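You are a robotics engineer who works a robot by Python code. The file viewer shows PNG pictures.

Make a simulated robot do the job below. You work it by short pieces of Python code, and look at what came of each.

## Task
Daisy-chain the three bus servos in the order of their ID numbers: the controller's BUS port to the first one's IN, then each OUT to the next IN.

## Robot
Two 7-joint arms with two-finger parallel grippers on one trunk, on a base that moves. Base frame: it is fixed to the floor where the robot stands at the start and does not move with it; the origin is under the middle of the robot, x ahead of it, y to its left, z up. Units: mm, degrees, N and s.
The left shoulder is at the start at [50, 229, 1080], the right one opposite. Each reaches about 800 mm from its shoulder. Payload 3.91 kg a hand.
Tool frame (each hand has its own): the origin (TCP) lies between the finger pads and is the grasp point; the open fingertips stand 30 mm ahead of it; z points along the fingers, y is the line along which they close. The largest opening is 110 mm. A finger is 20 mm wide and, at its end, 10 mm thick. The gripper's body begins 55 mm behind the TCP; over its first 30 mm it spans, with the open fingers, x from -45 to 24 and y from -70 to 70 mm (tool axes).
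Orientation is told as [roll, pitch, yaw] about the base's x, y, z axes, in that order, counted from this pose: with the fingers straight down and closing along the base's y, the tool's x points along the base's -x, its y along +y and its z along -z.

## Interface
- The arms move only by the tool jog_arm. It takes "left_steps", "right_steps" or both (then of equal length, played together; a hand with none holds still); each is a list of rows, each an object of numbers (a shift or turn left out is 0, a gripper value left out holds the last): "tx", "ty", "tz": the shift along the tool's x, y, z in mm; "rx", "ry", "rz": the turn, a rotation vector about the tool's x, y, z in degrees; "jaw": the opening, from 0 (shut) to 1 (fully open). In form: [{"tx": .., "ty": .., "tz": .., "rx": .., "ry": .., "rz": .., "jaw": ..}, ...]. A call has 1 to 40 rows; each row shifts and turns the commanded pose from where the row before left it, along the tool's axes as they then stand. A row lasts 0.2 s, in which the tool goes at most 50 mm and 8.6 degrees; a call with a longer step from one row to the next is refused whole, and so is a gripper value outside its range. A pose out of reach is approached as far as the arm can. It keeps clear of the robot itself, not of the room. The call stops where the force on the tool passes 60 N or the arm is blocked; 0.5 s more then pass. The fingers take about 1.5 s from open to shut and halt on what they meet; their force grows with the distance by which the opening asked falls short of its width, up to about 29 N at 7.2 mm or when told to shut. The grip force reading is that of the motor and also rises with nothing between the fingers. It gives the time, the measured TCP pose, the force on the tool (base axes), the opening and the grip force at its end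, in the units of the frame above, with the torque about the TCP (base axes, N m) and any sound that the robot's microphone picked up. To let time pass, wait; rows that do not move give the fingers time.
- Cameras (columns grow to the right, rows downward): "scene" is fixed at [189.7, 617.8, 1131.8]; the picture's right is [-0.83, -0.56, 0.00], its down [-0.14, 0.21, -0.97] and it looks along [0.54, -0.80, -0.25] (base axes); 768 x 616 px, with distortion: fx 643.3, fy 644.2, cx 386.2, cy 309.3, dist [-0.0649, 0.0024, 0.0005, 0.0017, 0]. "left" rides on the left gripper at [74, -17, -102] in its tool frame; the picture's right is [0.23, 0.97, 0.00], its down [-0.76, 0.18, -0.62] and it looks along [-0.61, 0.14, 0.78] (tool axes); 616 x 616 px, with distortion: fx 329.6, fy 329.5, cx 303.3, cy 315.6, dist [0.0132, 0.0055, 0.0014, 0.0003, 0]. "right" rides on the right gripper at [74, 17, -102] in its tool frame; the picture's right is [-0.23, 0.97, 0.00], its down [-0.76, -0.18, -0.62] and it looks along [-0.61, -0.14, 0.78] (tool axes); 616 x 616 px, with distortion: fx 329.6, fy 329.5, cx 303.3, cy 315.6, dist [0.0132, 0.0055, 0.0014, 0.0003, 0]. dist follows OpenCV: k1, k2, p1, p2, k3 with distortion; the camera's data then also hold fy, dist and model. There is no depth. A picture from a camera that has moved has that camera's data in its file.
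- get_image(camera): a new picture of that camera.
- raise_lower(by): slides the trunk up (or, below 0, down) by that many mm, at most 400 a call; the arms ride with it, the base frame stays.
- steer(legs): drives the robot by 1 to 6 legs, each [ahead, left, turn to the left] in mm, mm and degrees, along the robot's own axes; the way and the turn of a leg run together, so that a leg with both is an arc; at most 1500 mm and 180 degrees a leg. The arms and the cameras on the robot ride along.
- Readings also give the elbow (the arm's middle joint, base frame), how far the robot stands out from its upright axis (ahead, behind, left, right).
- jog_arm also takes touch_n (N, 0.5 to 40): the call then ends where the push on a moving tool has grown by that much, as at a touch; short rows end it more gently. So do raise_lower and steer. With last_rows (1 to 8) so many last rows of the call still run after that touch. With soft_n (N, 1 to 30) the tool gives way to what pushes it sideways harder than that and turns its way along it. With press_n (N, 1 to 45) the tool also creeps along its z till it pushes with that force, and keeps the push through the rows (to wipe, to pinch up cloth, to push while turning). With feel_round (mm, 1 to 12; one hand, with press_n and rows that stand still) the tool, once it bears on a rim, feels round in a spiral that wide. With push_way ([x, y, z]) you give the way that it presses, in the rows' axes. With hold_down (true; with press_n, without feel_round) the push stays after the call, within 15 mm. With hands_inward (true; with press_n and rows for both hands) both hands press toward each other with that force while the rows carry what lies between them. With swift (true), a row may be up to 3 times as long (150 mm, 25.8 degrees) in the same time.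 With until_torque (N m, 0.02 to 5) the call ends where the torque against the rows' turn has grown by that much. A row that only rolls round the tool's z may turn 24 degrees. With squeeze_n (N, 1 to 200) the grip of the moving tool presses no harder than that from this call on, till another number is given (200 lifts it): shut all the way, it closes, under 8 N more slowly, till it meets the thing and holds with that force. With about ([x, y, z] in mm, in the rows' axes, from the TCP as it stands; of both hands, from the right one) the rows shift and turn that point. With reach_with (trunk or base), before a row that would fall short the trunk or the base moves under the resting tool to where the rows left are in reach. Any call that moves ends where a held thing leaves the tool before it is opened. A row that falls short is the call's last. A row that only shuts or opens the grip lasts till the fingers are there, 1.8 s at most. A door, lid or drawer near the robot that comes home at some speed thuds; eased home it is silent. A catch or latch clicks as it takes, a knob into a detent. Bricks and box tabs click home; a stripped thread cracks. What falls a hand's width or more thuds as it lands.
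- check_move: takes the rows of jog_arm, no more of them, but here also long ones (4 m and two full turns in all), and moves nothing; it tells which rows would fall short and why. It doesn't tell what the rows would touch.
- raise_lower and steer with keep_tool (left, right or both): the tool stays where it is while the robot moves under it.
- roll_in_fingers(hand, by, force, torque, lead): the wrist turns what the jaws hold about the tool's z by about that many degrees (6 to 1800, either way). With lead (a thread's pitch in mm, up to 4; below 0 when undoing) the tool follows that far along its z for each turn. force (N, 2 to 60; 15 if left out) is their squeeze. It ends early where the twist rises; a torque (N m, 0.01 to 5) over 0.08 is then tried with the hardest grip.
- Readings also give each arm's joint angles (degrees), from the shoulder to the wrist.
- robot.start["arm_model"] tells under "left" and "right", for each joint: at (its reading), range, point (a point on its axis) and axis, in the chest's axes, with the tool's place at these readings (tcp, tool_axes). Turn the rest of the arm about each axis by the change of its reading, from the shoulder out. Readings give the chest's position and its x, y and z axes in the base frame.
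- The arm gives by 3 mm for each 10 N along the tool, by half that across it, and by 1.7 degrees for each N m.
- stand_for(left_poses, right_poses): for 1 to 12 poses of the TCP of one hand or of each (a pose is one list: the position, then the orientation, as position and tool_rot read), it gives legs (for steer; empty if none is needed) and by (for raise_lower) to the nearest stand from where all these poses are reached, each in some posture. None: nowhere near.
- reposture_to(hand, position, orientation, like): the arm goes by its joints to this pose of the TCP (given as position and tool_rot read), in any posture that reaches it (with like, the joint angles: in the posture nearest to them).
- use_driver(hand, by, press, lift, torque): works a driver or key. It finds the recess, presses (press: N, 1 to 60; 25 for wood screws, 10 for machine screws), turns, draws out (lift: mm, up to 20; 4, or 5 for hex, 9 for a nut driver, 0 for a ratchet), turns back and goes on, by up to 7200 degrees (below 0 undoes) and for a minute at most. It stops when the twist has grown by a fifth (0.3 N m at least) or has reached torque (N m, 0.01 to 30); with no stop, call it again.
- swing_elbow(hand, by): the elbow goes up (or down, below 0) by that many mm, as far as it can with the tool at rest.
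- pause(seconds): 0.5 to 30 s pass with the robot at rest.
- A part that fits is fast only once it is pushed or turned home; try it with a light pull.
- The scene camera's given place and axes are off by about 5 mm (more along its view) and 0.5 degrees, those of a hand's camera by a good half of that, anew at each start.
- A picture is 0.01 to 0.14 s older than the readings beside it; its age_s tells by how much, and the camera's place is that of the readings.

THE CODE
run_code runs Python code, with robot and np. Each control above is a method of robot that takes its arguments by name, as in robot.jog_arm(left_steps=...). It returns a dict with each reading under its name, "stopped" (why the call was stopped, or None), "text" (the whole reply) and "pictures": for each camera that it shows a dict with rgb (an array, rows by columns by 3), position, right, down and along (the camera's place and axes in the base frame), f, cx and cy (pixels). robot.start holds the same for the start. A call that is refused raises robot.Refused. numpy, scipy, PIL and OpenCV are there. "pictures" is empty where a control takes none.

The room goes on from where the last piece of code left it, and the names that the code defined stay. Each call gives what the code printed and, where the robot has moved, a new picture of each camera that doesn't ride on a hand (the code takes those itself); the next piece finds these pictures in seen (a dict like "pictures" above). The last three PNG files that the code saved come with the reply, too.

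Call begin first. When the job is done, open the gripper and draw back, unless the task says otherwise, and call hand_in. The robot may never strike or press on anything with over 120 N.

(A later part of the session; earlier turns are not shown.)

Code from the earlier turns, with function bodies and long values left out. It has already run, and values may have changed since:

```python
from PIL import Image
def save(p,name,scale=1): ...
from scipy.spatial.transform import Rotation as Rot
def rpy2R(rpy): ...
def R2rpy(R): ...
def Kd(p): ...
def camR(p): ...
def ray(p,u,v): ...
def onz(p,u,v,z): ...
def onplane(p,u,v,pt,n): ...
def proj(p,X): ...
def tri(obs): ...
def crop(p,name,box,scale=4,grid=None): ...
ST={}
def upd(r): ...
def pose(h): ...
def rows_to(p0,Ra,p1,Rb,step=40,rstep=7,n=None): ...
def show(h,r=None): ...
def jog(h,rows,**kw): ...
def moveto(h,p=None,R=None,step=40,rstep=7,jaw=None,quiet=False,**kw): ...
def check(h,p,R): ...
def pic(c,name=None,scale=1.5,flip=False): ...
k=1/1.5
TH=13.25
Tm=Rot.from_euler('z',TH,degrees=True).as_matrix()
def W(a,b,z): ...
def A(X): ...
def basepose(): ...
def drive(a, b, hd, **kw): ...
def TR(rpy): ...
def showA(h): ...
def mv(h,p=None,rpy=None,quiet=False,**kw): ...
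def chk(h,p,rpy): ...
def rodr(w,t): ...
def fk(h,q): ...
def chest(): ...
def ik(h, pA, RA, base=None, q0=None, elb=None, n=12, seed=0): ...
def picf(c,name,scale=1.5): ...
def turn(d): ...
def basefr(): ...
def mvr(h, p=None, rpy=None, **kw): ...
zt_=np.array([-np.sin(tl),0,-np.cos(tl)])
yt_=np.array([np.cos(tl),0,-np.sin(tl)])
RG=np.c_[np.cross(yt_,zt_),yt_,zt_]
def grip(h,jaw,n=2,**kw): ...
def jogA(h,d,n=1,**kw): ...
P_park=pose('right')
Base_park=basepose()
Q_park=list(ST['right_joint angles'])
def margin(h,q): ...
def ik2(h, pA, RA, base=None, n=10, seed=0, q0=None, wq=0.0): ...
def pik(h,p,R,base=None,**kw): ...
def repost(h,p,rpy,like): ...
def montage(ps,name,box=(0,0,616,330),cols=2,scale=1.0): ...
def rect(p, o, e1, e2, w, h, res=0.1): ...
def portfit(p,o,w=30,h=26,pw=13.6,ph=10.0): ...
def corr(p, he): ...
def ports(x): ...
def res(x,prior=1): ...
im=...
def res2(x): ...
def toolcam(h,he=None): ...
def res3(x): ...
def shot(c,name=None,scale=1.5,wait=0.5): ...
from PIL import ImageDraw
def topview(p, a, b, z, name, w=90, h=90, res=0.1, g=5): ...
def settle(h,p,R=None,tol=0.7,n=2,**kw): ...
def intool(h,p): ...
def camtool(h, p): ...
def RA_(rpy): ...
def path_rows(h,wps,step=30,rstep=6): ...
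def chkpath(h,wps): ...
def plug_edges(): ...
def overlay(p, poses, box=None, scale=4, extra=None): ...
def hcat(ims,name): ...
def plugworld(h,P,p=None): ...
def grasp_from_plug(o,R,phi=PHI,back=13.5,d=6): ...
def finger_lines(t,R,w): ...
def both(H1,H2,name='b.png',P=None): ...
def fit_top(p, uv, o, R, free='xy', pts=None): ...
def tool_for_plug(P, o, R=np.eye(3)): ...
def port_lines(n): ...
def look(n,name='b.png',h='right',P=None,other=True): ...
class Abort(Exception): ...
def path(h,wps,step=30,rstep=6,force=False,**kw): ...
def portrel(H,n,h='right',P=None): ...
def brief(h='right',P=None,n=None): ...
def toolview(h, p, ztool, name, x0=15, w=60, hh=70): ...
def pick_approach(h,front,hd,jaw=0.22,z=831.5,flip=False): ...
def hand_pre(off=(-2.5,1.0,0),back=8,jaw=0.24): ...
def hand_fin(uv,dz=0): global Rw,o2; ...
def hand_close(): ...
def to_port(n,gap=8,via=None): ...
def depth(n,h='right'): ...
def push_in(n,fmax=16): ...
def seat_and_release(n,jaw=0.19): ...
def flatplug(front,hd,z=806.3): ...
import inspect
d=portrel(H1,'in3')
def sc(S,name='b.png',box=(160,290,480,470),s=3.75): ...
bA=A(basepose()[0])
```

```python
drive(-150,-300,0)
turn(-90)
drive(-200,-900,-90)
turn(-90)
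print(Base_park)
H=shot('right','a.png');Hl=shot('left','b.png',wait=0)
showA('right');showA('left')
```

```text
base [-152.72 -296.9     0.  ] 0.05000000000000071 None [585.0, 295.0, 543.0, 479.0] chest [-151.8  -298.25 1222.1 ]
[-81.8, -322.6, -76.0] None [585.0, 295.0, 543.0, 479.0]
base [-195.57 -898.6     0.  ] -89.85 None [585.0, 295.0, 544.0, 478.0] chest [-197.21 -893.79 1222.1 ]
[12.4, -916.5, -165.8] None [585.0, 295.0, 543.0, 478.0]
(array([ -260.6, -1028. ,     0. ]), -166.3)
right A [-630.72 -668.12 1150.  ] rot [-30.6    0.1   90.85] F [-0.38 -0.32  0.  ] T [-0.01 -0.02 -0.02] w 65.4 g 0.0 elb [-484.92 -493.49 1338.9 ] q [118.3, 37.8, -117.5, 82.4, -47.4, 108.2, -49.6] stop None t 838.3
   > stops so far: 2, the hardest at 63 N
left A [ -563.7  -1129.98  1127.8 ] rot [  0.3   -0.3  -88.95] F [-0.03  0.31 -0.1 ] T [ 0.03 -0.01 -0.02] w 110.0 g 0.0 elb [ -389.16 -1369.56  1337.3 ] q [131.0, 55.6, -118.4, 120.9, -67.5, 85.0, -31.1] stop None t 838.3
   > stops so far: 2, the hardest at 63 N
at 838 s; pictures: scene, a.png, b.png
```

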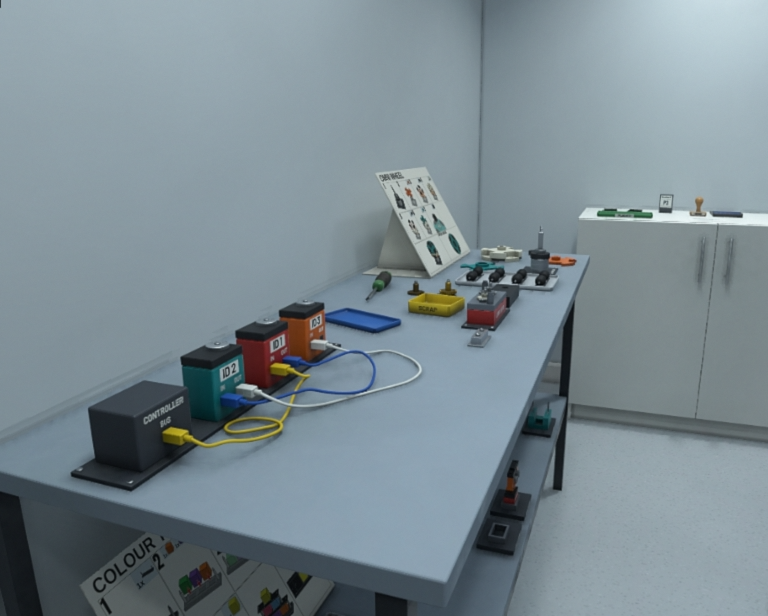

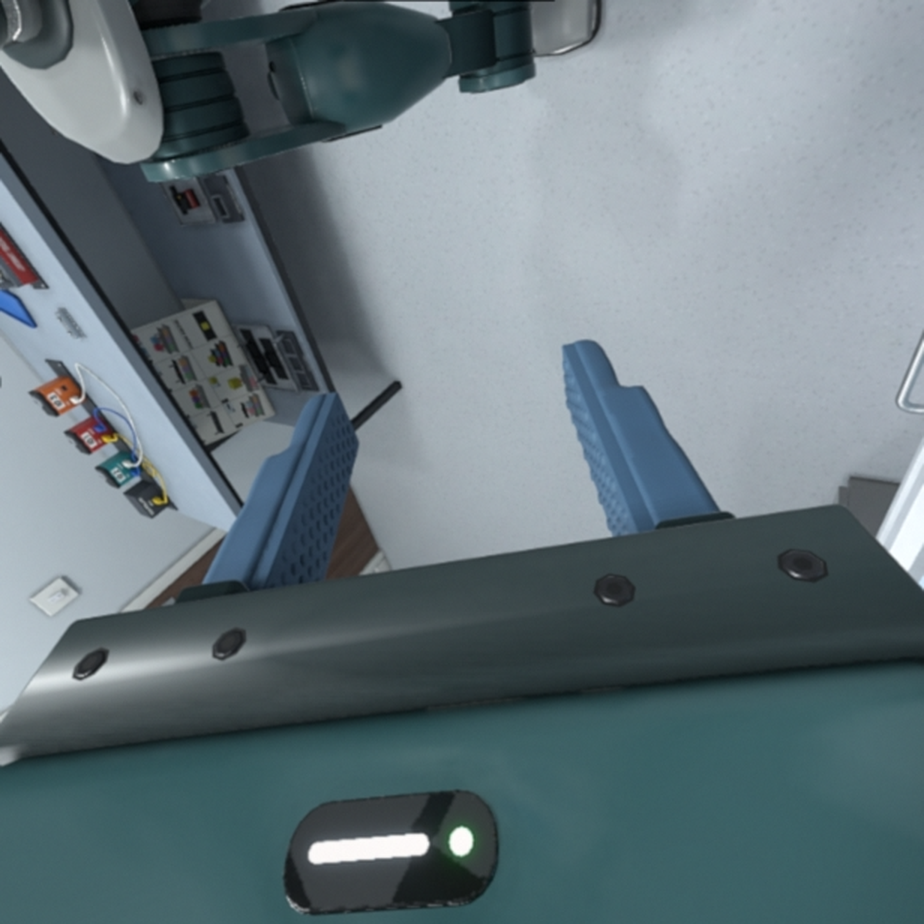

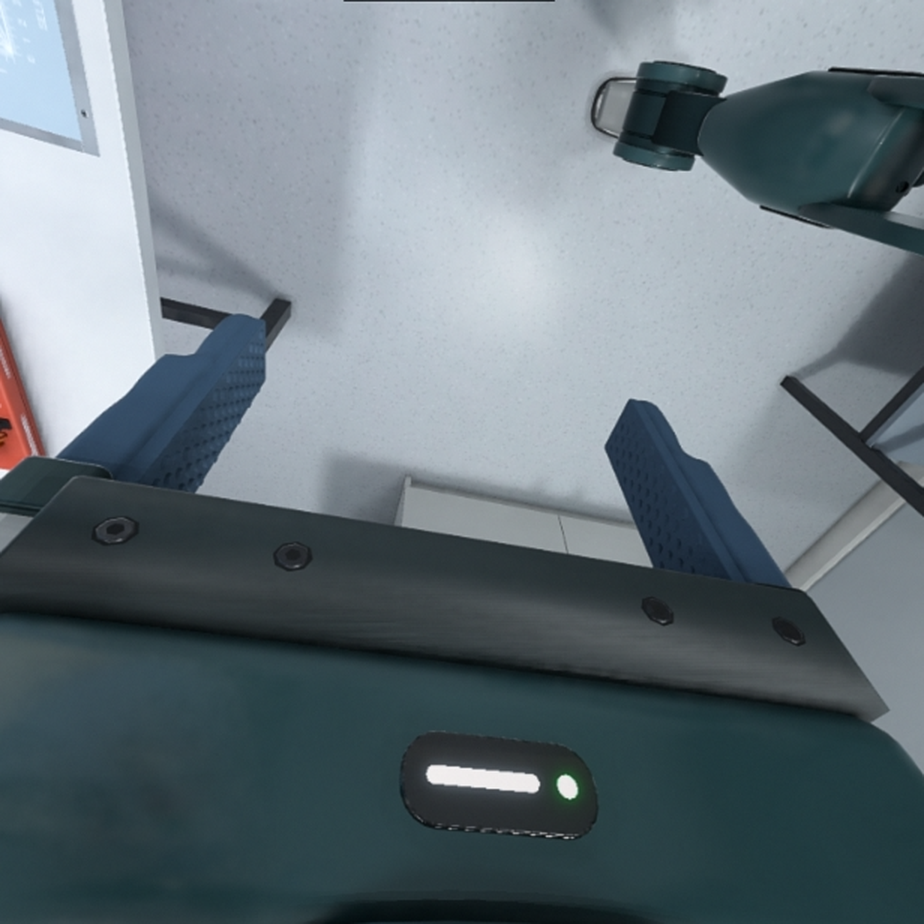

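```python
drive(-489,-941,180)
showA('right')
H=shot('right','a.png');Hl=shot('left','b.png',wait=0)
```

```text
base [-489.68 -940.4     0.  ] -179.85 None [585.0, 295.0, 543.0, 478.0] chest [-489.3 -941.  1223.1]
right A [-920.94 -707.35 1151.  ] rot [-30.6    0.1   90.05] F [0.5 0.4 0.1] T [-0.02  0.01  0.  ] w 65.4 g 0.1 elb [-771.65 -535.39 1333.  ] q [118.3, 37.9, -117.5, 82.4, -47.4, 108.2, -49.6] stop None t 840.8
   > stops so far: 2, the hardest at 63 N
at 841 s; pictures: scene, a.png, b.png
```

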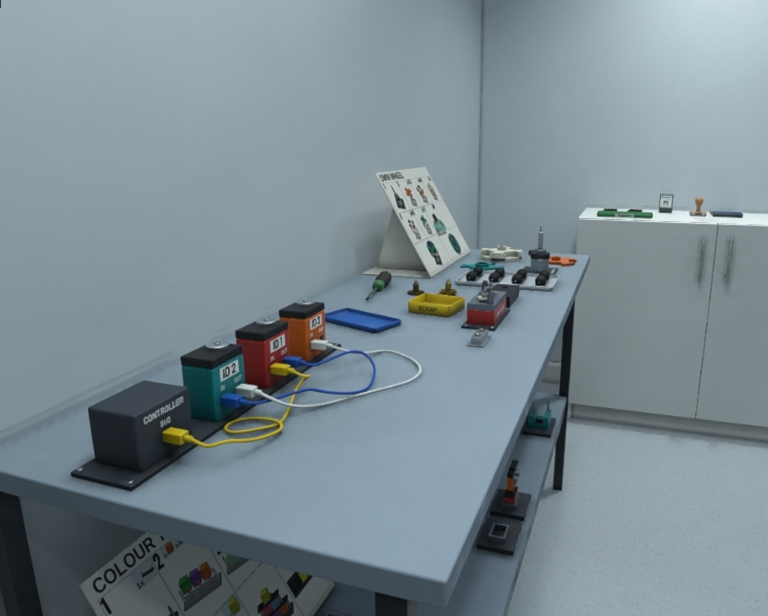

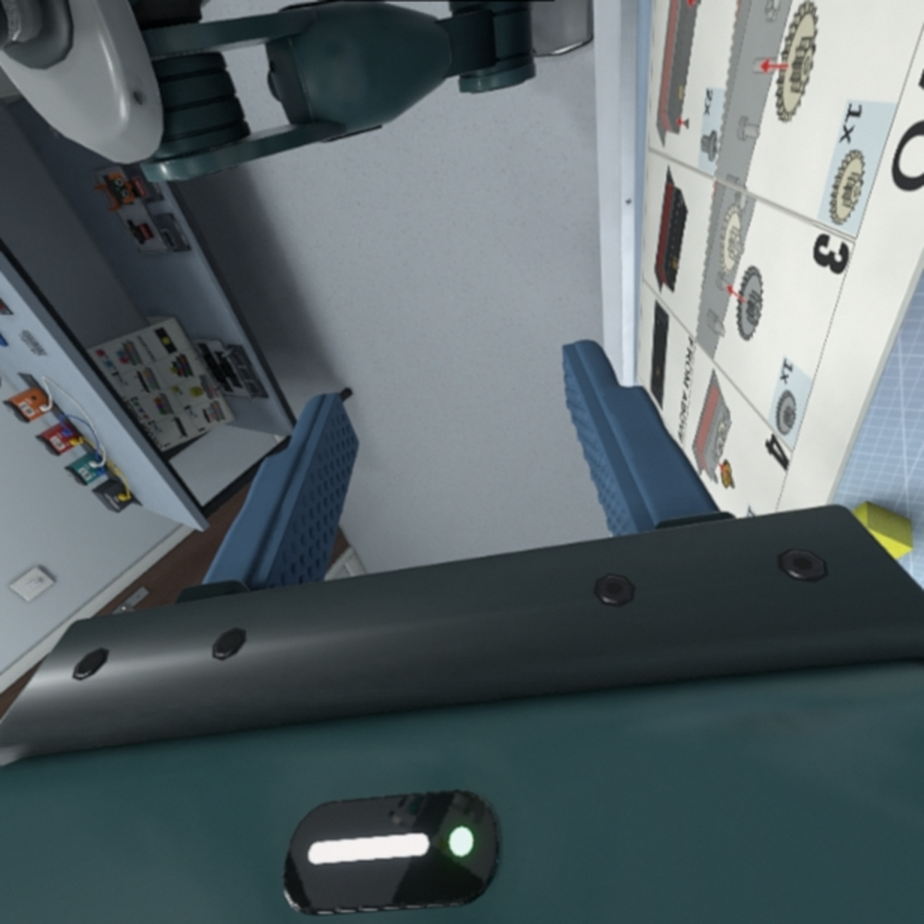

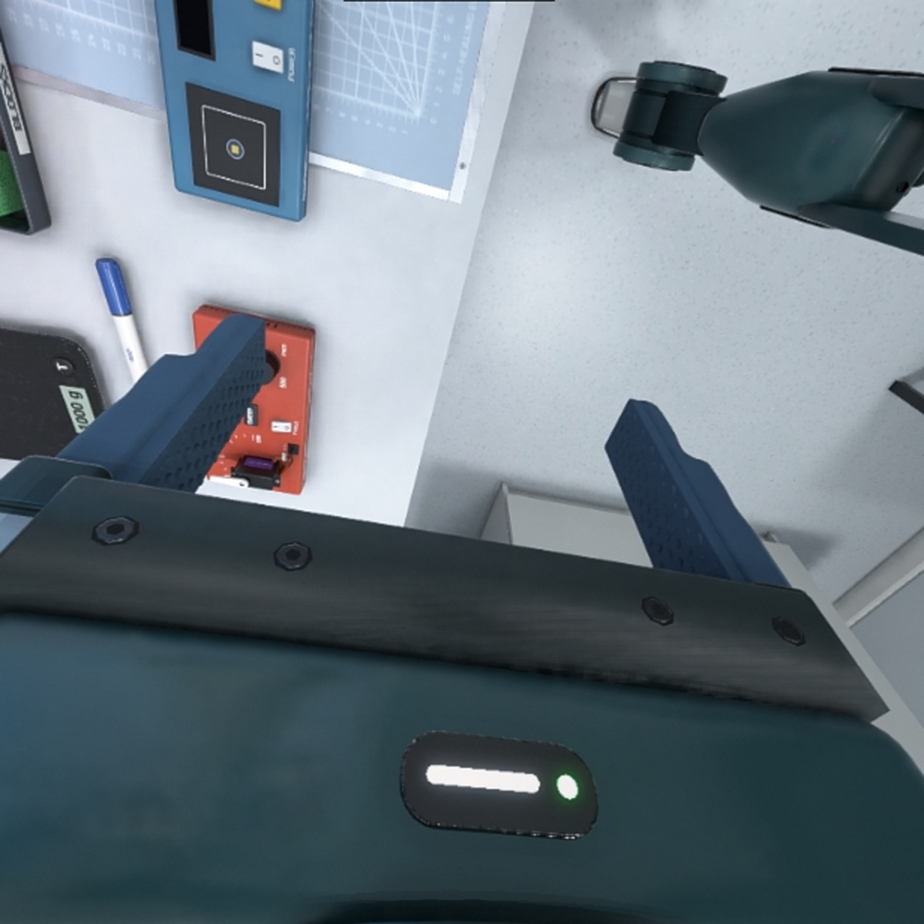

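```python
upd(robot.raise_lower(by=-45))
pp,Rp=P_park;RpA=Tm.T@Rp;ppA=A(pp)
pre=ppA-75*RpA[:,2];print(pre)
path('right',[(pre+[0,0,35],RpA),(pre,RpA)],step=25)
H=shot('right','a.png')
# overlay of the expected top edge
e0=ppA-11*RpA[:,2]
L=[W(*(e0+s_*RpA[:,0])) for s_ in np.linspace(-100,50,8)]
im=Image.fromarray(H['rgb']).resize((924,924),Image.BICUBIC);d=ImageDraw.Draw(im);d.line([tuple(u*1.5) for u in proj(H,L)],fill=(255,0,0));im.save('a.png')
```

```text
[-1049.78  -698.72  1067.42]
4 rows: right hand would fall short: row 3 (row 3: joint 3, 6 at its end (1 is at the shoulder); short by 12.0 mm and 0.0 degrees; another posture of the arm reaches the last pose; with reach_with the robot looks for a place from which the rows are in reach)
Traceback (most recent call last):
  File "code144", line 4, in <module>
    path('right',[(pre+[0,0,35],RpA),(pre,RpA)],step=25)
    ~~~~^^^^^^^^^^^^^^^^^^^^^^^^^^^^^^^^^^^^^^^^^^^^^^^^
  File "code59", line 4, in path
    if not chkpath(h,wps) and not force: raise Abort('not in reach')
                                         ^^^^^^^^^^^^^^^^^^^^^^^^^^^
Abort: not in reach
at 842 s; pictures: scene
```

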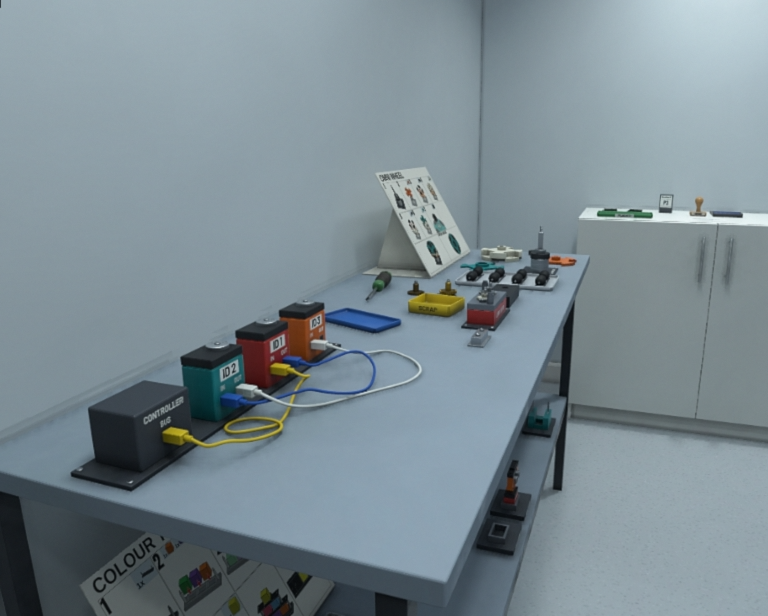

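```python
pre=ppA-55*RpA[:,2];print(pre)
path('right',[((-1000,-700,1090),RpA),(pre,RpA)],step=20,touch_n=4)
H=shot('right')
e0=ppA-11*RpA[:,2]
L=[W(*(e0+s_*RpA[:,0])) for s_ in np.linspace(-100,50,8)]
im=Image.fromarray(H['rgb']).resize((924,924),Image.BICUBIC);d=ImageDraw.Draw(im);d.line([tuple(u*1.5) for u in proj(H,L)],fill=(255,0,0));im.save('a.png')
```

```text
[-1039.73  -699.05  1050.13]
4 rows: every row is in reach
right A [-1039.6   -698.21  1049.5 ] rot [-30.2    0.4   88.45] F [-0.05  0.22  0.1 ] T [0.   0.02 0.  ] w 65.4 g 0.1 elb [-840.03 -637.74 1230.9 ] q [101.1, 17.0, -117.4, 34.5, -55.1, 114.7, -72.7] stop None t 848.3
   > right joints allow a turn about the tool's z of: [250.0, -100.0]
   > stops so far: 2, the hardest at 63 N
at 849 s; pictures: scene, a.png
```

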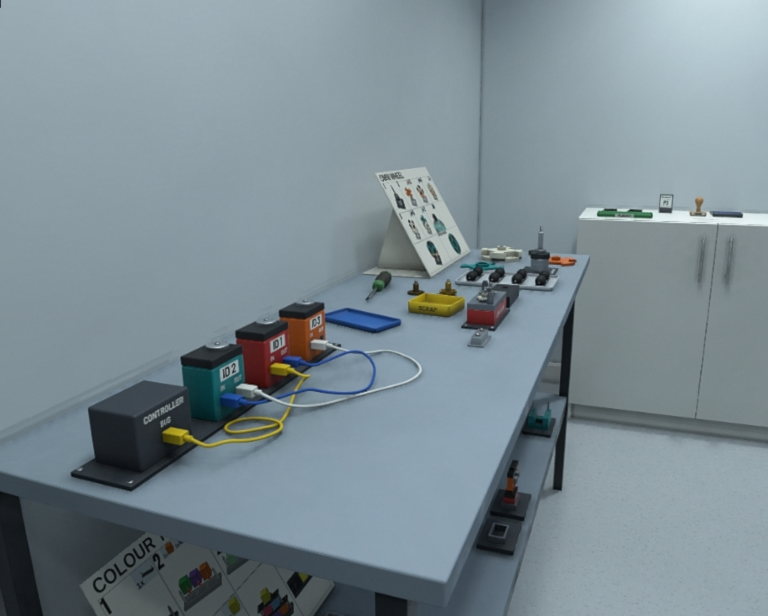

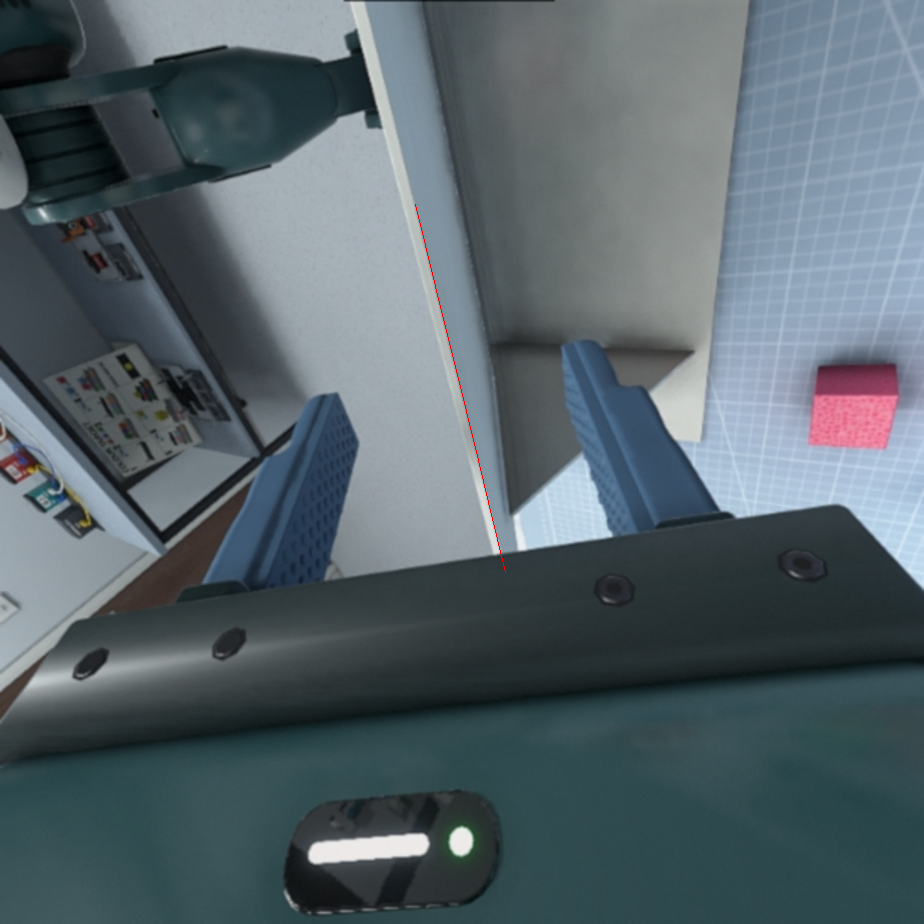

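```python
jog('right',[dict(tz=11,ty=-0.3)]*5,touch_n=3);showA('right')
grip('right',0.15)
grip('right',0.0)
upd(robot.pause(seconds=0.7));showA('right')
H=shot('right','a.png')
```

```text
right A [-1010.44  -700.86  1000.7 ] rot [-30.2    0.3   88.45] F [-0.8   0.09  0.4 ] T [ 0.    0.01 -0.01] w 65.4 g 0.0 elb [-827.66 -600.48 1224.9 ] q [101.7, 24.6, -120.1, 52.7, -53.1, 104.8, -65.5] stop None t 851.4
   > right joints allow a turn about the tool's z of: [240.0, -110.0]
   > stops so far: 2, the hardest at 63 N
right A [-1010.44  -700.86  1000.8 ] rot [-30.2    0.3   88.45] F [ 0.13 -0.75 -0.2 ] T [-0.01  0.04 -0.02] w 17.0 g 0.1 elb [-827.66 -600.48 1224.9 ] q [101.7, 24.6, -120.1, 52.7, -53.1, 104.8, -65.5] stop None t 853.2
   > right joints allow a turn about the tool's z of: [240.0, -110.0]
   > stops so far: 2, the hardest at 63 N
right A [-1010.34  -700.89  1000.2 ] rot [-30.     0.3   88.45] F [-0.63 -0.06 -0.4 ] T [0.04 0.11 0.  ] w 2.8 g 29.0 elb [-825.97 -600.27 1219.5 ] q [101.7, 24.7, -120.1, 53.0, -53.2, 104.5, -65.4] stop None t 854.2
   > right joints allow a turn about the tool's z of: [240.0, -110.0]
   > stops so far: 2, the hardest at 63 N
right A [-1010.53  -700.84  1000.2 ] rot [-30.1    0.3   88.35] F [ 0.34  0.13 -1.  ] T [ 0.    0.13 -0.02] w 2.8 g 29.1 elb [-825.97 -600.27 1219.5 ] q [101.7, 24.7, -120.1, 53.0, -53.2, 104.5, -65.4] stop None t 854.9
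   > stops so far: 2, the hardest at 63 N
at 855 s; pictures: scene, a.png
```

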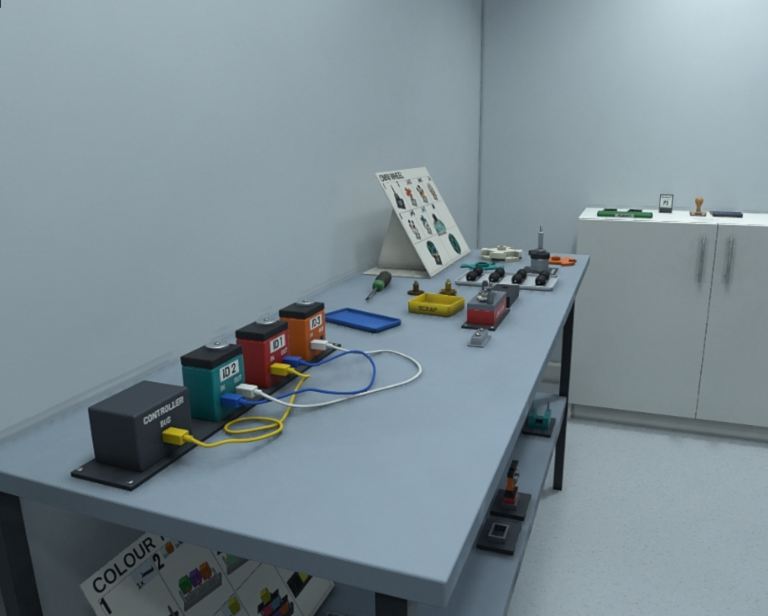

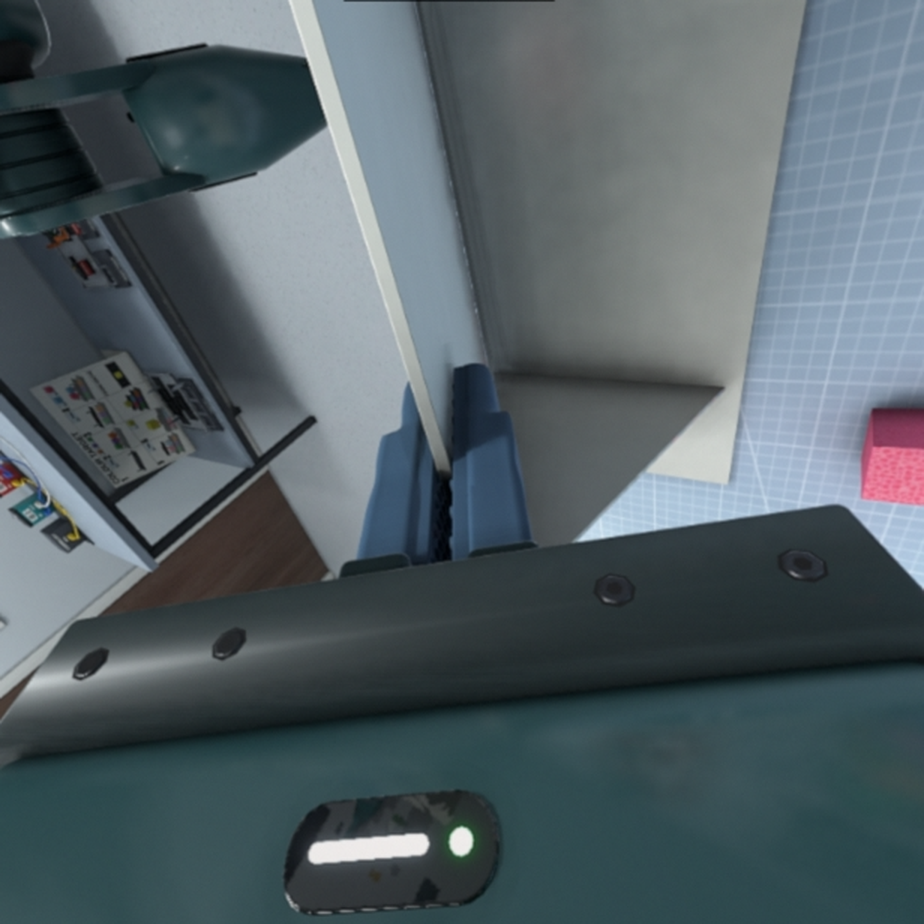

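```python
P_regrasp=pose('right')
upd(robot.raise_lower(by=25));upd(robot.pause(seconds=0.7));showA('right')
if ST['right_wrist_force'][2]<-1.5 and not ST['stopped']:
    upd(robot.raise_lower(by=125));upd(robot.pause(seconds=0.7));showA('right')
print(A(ST['chest position']))
H=shot('right','a.png')
```

```text
right A [-1009.7   -699.91  1026.5 ] rot [-30.3    0.1   88.45] F [-0.76 -1.05 -2.5 ] T [ 0.01  0.16 -0.03] w 2.8 g 28.8 elb [-826.   -597.79 1250.2 ] q [101.7, 24.6, -120.0, 52.8, -53.3, 104.8, -65.4] stop None t 857.1
   > stops so far: 2, the hardest at 63 N
right A [-1009.97  -701.08  1107.9 ] rot [-30.1    0.2   88.35] F [-0.07  0.12 -3.5 ] T [-0.    0.11  0.01] w 2.8 g 28.9 elb [-826.62 -600.83 1330.8 ] q [101.2, 24.6, -119.5, 52.6, -53.8, 104.8, -65.3] stop None t 859.3
   > stops so far: 2, the hardest at 63 N
[-491.12 -941.29 1284.8 ]
at 860 s; pictures: scene, a.png
```

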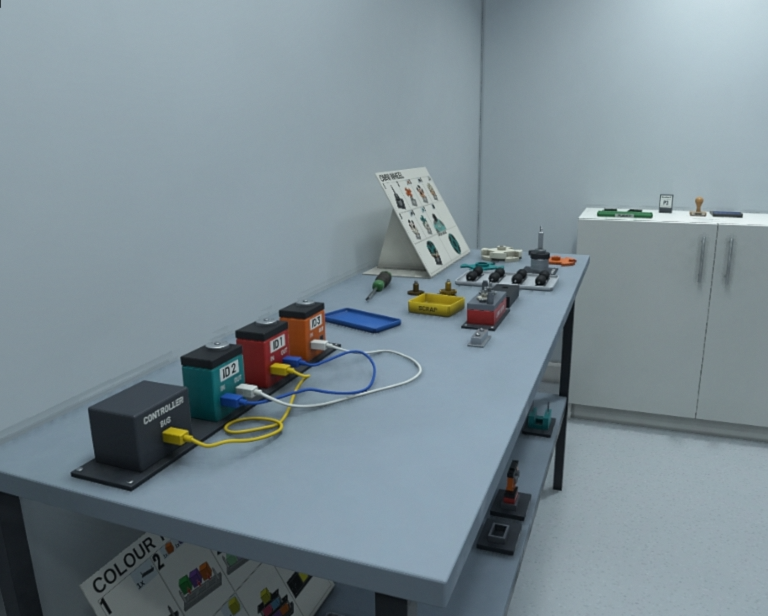

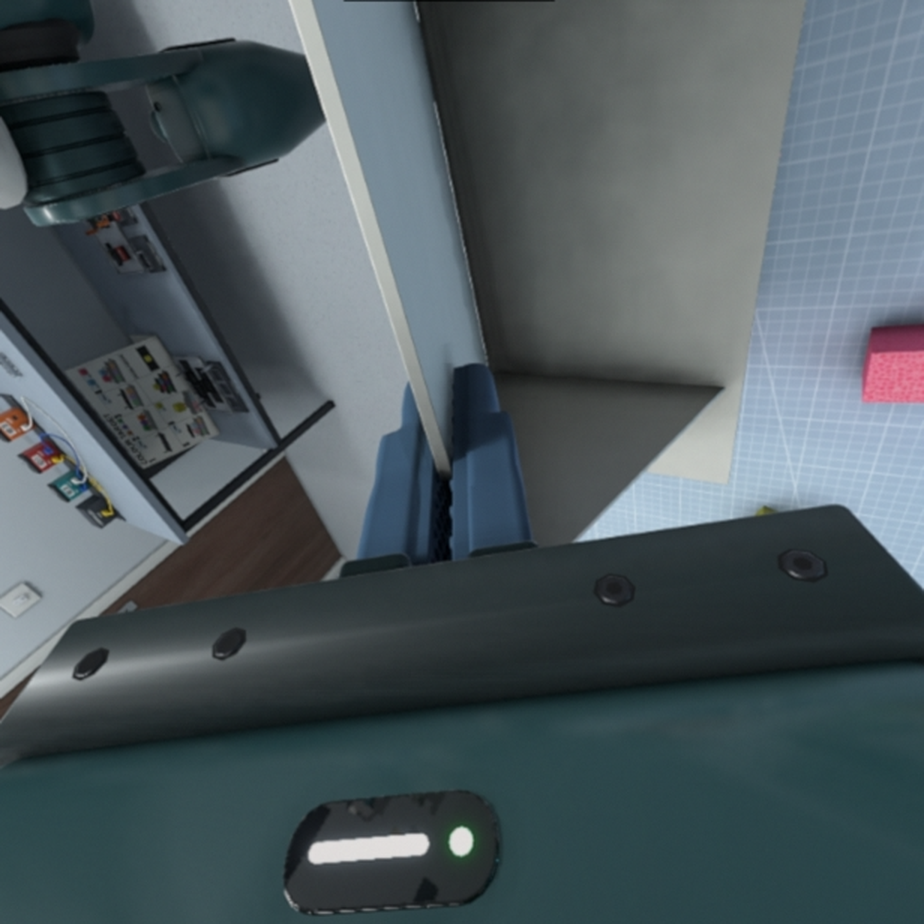

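```python
p,R=pose('right');pA=A(p)
path('right',[(pA+[35,0,50],None)],step=15)
drive(-200,-900,180)
turn(90)
showA('right')
drive(-150,-300,-90)
turn(90)
showA('right')
drive(-150,-20,0)
showA('right');showA('left')
H=shot('right','a.png')
```

```text
2 rows: every row is in reach
right A [-973.68 -699.66 1157.  ] rot [-30.3    0.3   88.45] F [-0.53 -0.08 -2.8 ] T [0.01 0.12 0.  ] w 2.8 g 28.7 elb [-803.88 -564.07 1363.6 ] q [108.9, 31.9, -117.9, 67.3, -52.2, 106.4, -57.5] stop None t 861.3
   > right joints allow a turn about the tool's z of: [240.0, -120.0]
   > stops so far: 2, the hardest at 63 N
base [-196.96 -899.3     0.  ] -179.75 None [636.0, 295.0, 543.0, 450.0] chest [-198.58 -899.63 1283.9 ]
[12.5, -919.9, -75.4] None [636.0, 295.0, 544.0, 449.0]
right A [ -429.66 -1388.38  1157.2 ] rot [-30.3    0.1  179.55] F [ 0.02  0.1  -2.3 ] T [-0.18  0.    0.01] w 2.8 g 29.3 elb [ -571.16 -1220.99  1362.8 ] q [108.9, 31.8, -117.9, 67.2, -52.2, 106.4, -57.5] stop None t 867.8
   > stops so far: 2, the hardest at 63 N
base [-151.44 -295.87    0.  ] -89.85 None [636.0, 295.0, 544.0, 449.0] chest [-152.06 -296.75 1284.3 ]
[-81.7, -321.7, 13.7] None [636.0, 295.0, 544.0, 450.0]
right A [ 330.91 -538.38 1157.5 ] rot [-30.3    0.   -91.65] F [ 0.01 -0.41 -3.2 ] T [ 0.02 -0.18 -0.02] w 2.8 g 28.6 elb [ 157.97 -669.43 1361.7 ] q [108.9, 31.8, -117.9, 67.2, -52.2, 106.4, -57.5] stop None t 875.8
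   > stops so far: 2, the hardest at 63 N
base [-148.86  -24.43    0.  ] 0.25 None [636.0, 295.0, 545.0, 449.0] chest [-147.29  -22.54 1284.7 ]
right A [ 335.73 -265.31 1157.3 ] rot [-30.3   -0.   -91.75] F [ 0.24  0.15 -2.8 ] T [-0.05 -0.14  0.03] w 2.8 g 29.3 elb [ 164.23 -401.12 1361.4 ] q [108.9, 31.8, -117.9, 67.2, -52.2, 106.4, -57.5] stop None t 878.6
   > stops so far: 2, the hardest at 63 N
left A [ 221.85  206.14 1190.5 ] rot [ 0.2  -0.   90.45] F [0.33 0.54 0.1 ] T [ 0.01 -0.04 -0.03] w 110.0 g 0.0 elb [  46.39  449.64 1401.1 ] q [130.8, 55.6, -118.3, 121.0, -67.7, 85.0, -31.1] stop None t 878.6
   > stops so far: 2, the hardest at 63 N
at 879 s; pictures: scene, a.png
```

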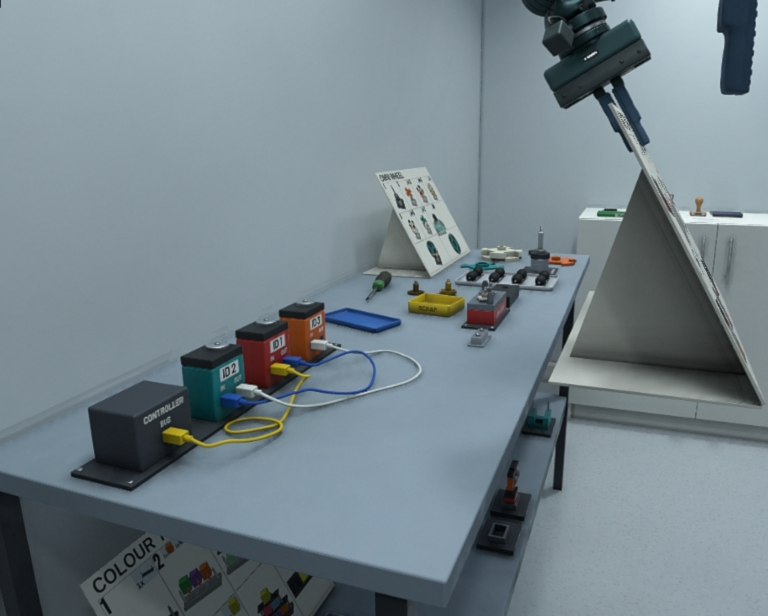

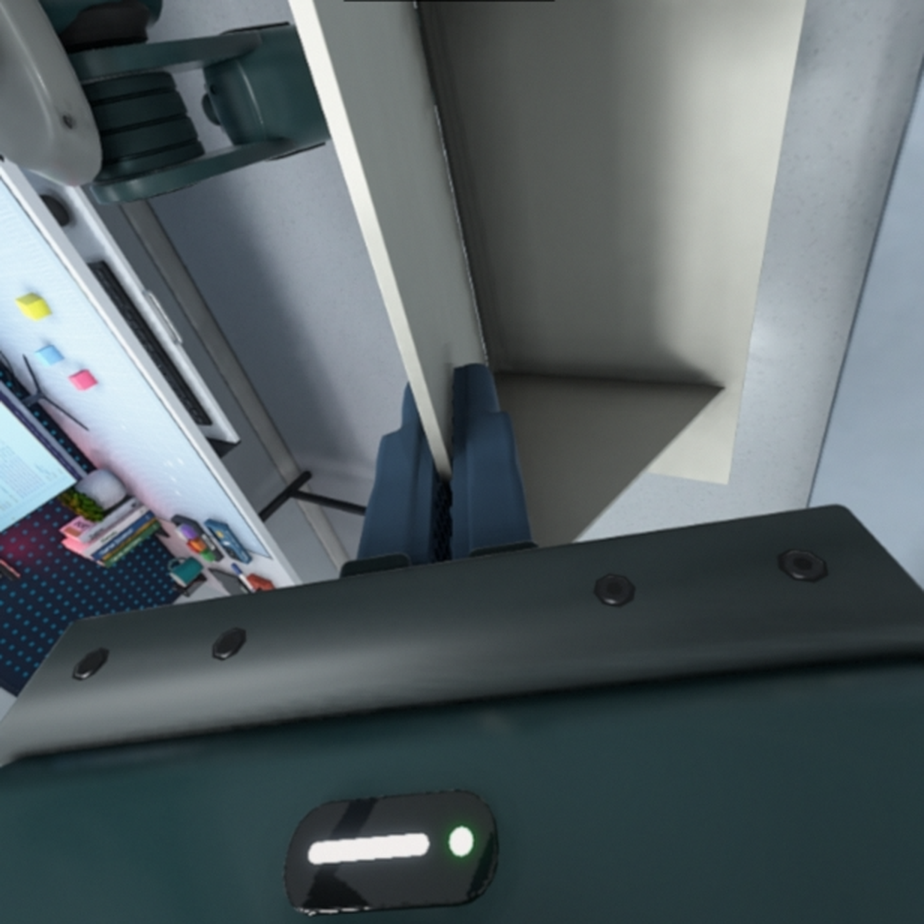

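```python
drive(110,-15,0)
showA('right')
RP=Rot.from_euler('z',0,degrees=True).as_matrix()@(Tm.T@TR([-30.2,0,-90]))
chkpath('right',[((520,-230,1150),RP),((520,-230,1052),None),((660,-230,1052),None),((690,-230,1104),None)])
path('right',[((522,-230,1150),RP),((522,-230,1085),None)],step=15,touch_n=4)
H=shot('right','a.png');print(ST['stands out'])
```

```text
base [110.05 -14.3    0.  ] -0.05000000000000071 None [637.0, 295.0, 543.0, 450.0] chest [ 110.18  -14.64 1284.  ]
right A [ 593.03 -257.68 1157.8 ] rot [-30.4    0.2  -91.95] F [ 0.06 -1.04 -2.9 ] T [-0.02 -0.15  0.  ] w 2.8 g 28.7 elb [ 420.12 -391.21 1364.7 ] q [108.9, 31.8, -117.9, 67.2, -52.2, 106.4, -57.5] stop None t 881.3
   > stops so far: 2, the hardest at 63 N
10 rows: right hand would fall short: row 10 (row 10: joint 6 at its end (1 is at the shoulder); short by 29.0 mm and 0.0 degrees; no clear posture reaches the last pose from here; it does with the base 100.0 mm ahead and 0.0 to the left; it does with the tool turned by [23.0, -16.0, -11.0] degrees about the base axes; with reach_with the robot looks for a place from which the rows are in reach)
4 rows: every row is in reach
right A [ 523.04 -230.72 1085.4 ] rot [-30.1   -0.3  -89.75] F [-0.68  0.16 -2.2 ] T [-0.01 -0.17 -0.01] w 2.8 g 29.2 elb [ 406.18 -422.03 1343.4 ] q [106.0, 38.4, -119.5, 90.3, -55.8, 92.8, -46.7] stop None t 887.9
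   > right joints allow a turn about the tool's z of: [230.0, -130.0]
   > stops so far: 2, the hardest at 63 N
[566.0, 295.0, 543.0, 482.0]
at 888 s; pictures: scene, a.png
```

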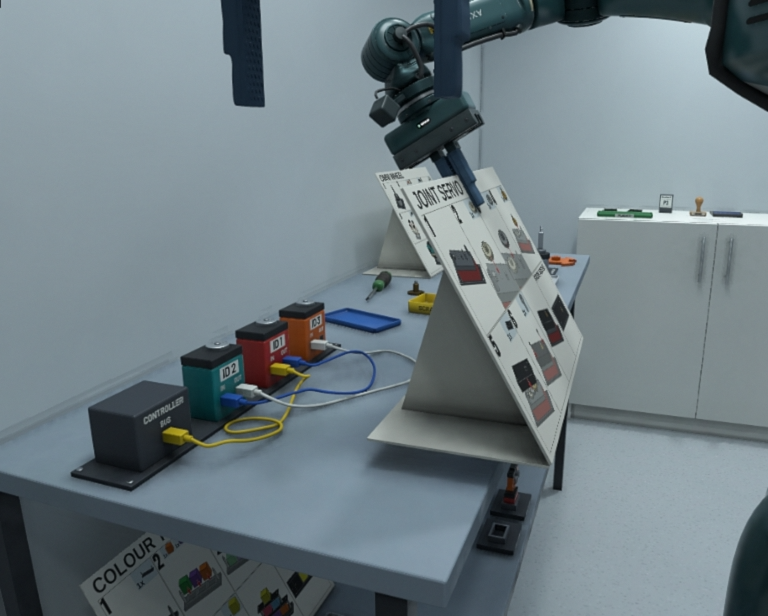

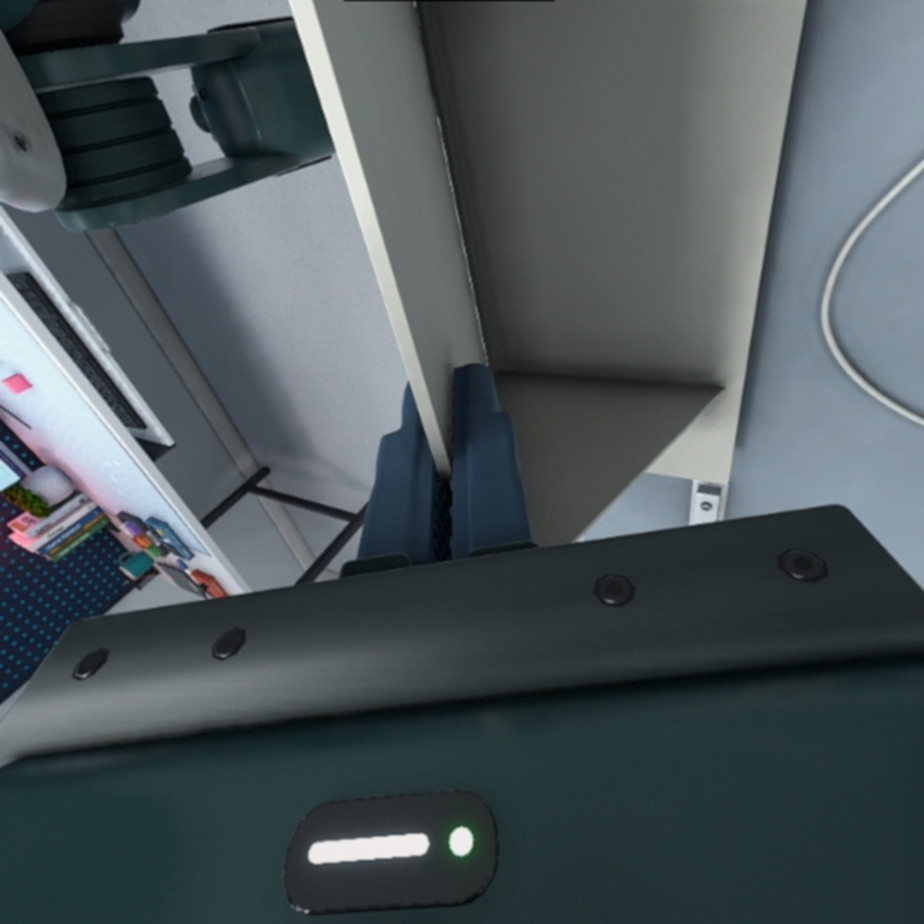

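```python
print('foot corner',A(onz(H,728*k,483*k,833)),'edge',A(onz(H,805*k,2*k,833)),'part',A(onz(H,726*k,484*k,802)),A(onz(H,694*k,481*k,802)),'loop',A(onz(H,824*k,310*k,802)))
jogA('right',[8,0,-22],5,touch_n=2.5);showA('right')
r=jogA('right',[0,0,-14],14,touch_n=1.8);upd(robot.pause(seconds=0.7));showA('right')
H=shot('right','a.png')
```

```text
foot corner [ 573.83 -448.68  833.  ] edge [ 570.99 -171.9   833.  ] part [ 571.18 -477.44  802.  ] [ 546.49 -479.9   802.  ] loop [ 608.06 -322.6   802.  ]
right A [ 530.01 -231.23 1062.5 ] rot [-30.1   -0.3  -89.75] F [-0.46 -0.2  -2.2 ] T [-0.01 -0.14 -0.03] w 2.8 g 29.3 elb [ 414.22 -417.56 1330.  ] q [103.1, 37.0, -119.8, 87.6, -57.2, 91.3, -48.2] stop None t 889.8
   > right joints allow a turn about the tool's z of: [230.0, -130.0]
   > stops so far: 2, the hardest at 63 N
right A [ 530.   -229.08 1052.1 ] rot [-30.1   -0.1  -89.65] F [ 0.38  0.32 -2.  ] T [ 0.07 -0.18 -0.02] w 2.8 g 29.4 elb [ 418.02 -416.7  1326.3 ] q [102.2, 36.8, -120.5, 87.4, -57.6, 89.9, -48.6] stop None t 893.5
   > stops so far: 2, the hardest at 63 N
at 894 s; pictures: scene, a.png
```

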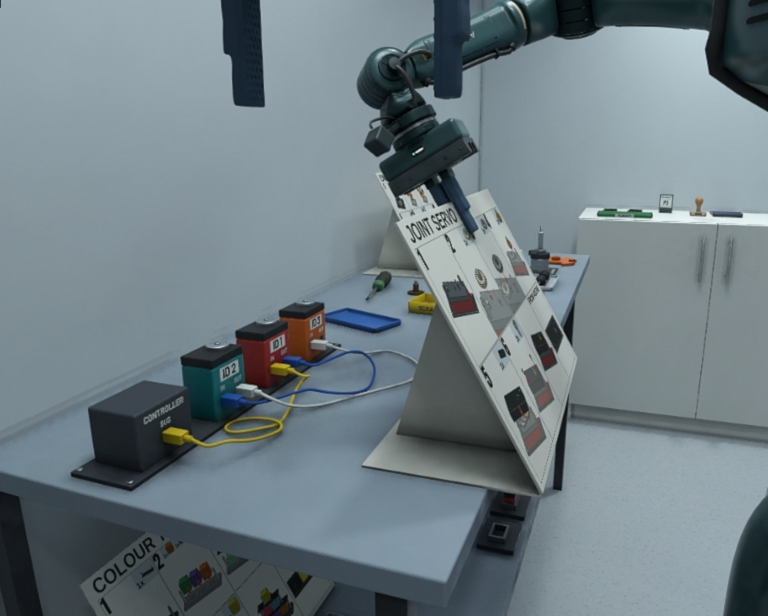

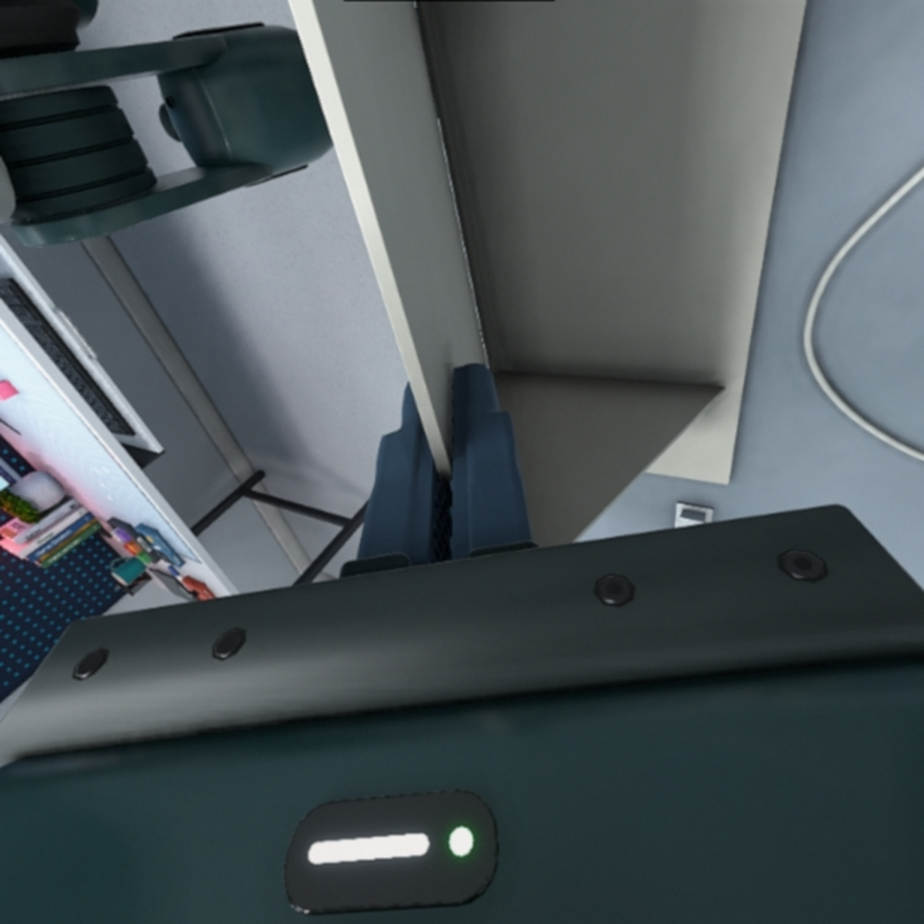

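```python
jogA('right',[0,0,-0.7],1);upd(robot.pause(seconds=0.7));showA('right')
r=jogA('right',[60,0,0],15,touch_n=4);upd(robot.pause(seconds=0.7));showA('right');print(r['stopped'])
H=shot('right','a.png');sc(shot('scene',wait=0))
```

```text
right A [ 530.1 -229.1 1052.3] rot [-30.1   -0.1  -89.65] F [-0.72 -0.45 -2.5 ] T [-0.   -0.17  0.01] w 2.8 g 28.5 elb [ 418.02 -416.7  1326.3 ] q [102.2, 36.7, -120.5, 87.4, -57.6, 89.9, -48.6] stop None t 895.0
   > stops so far: 2, the hardest at 63 N
right A [ 588.35 -231.31 1052.1 ] rot [-30.1   -0.1  -89.65] F [-0.78  0.18 -3.  ] T [ 0.07 -0.12  0.02] w 2.8 g 28.6 elb [ 439.28 -374.86 1311.1 ] q [98.0, 28.5, -118.4, 67.9, -56.9, 95.7, -57.4] stop None t 899.0
   > stops so far: 2, the hardest at 63 N
None
at 900 s; pictures: scene, a.png, b.png
```

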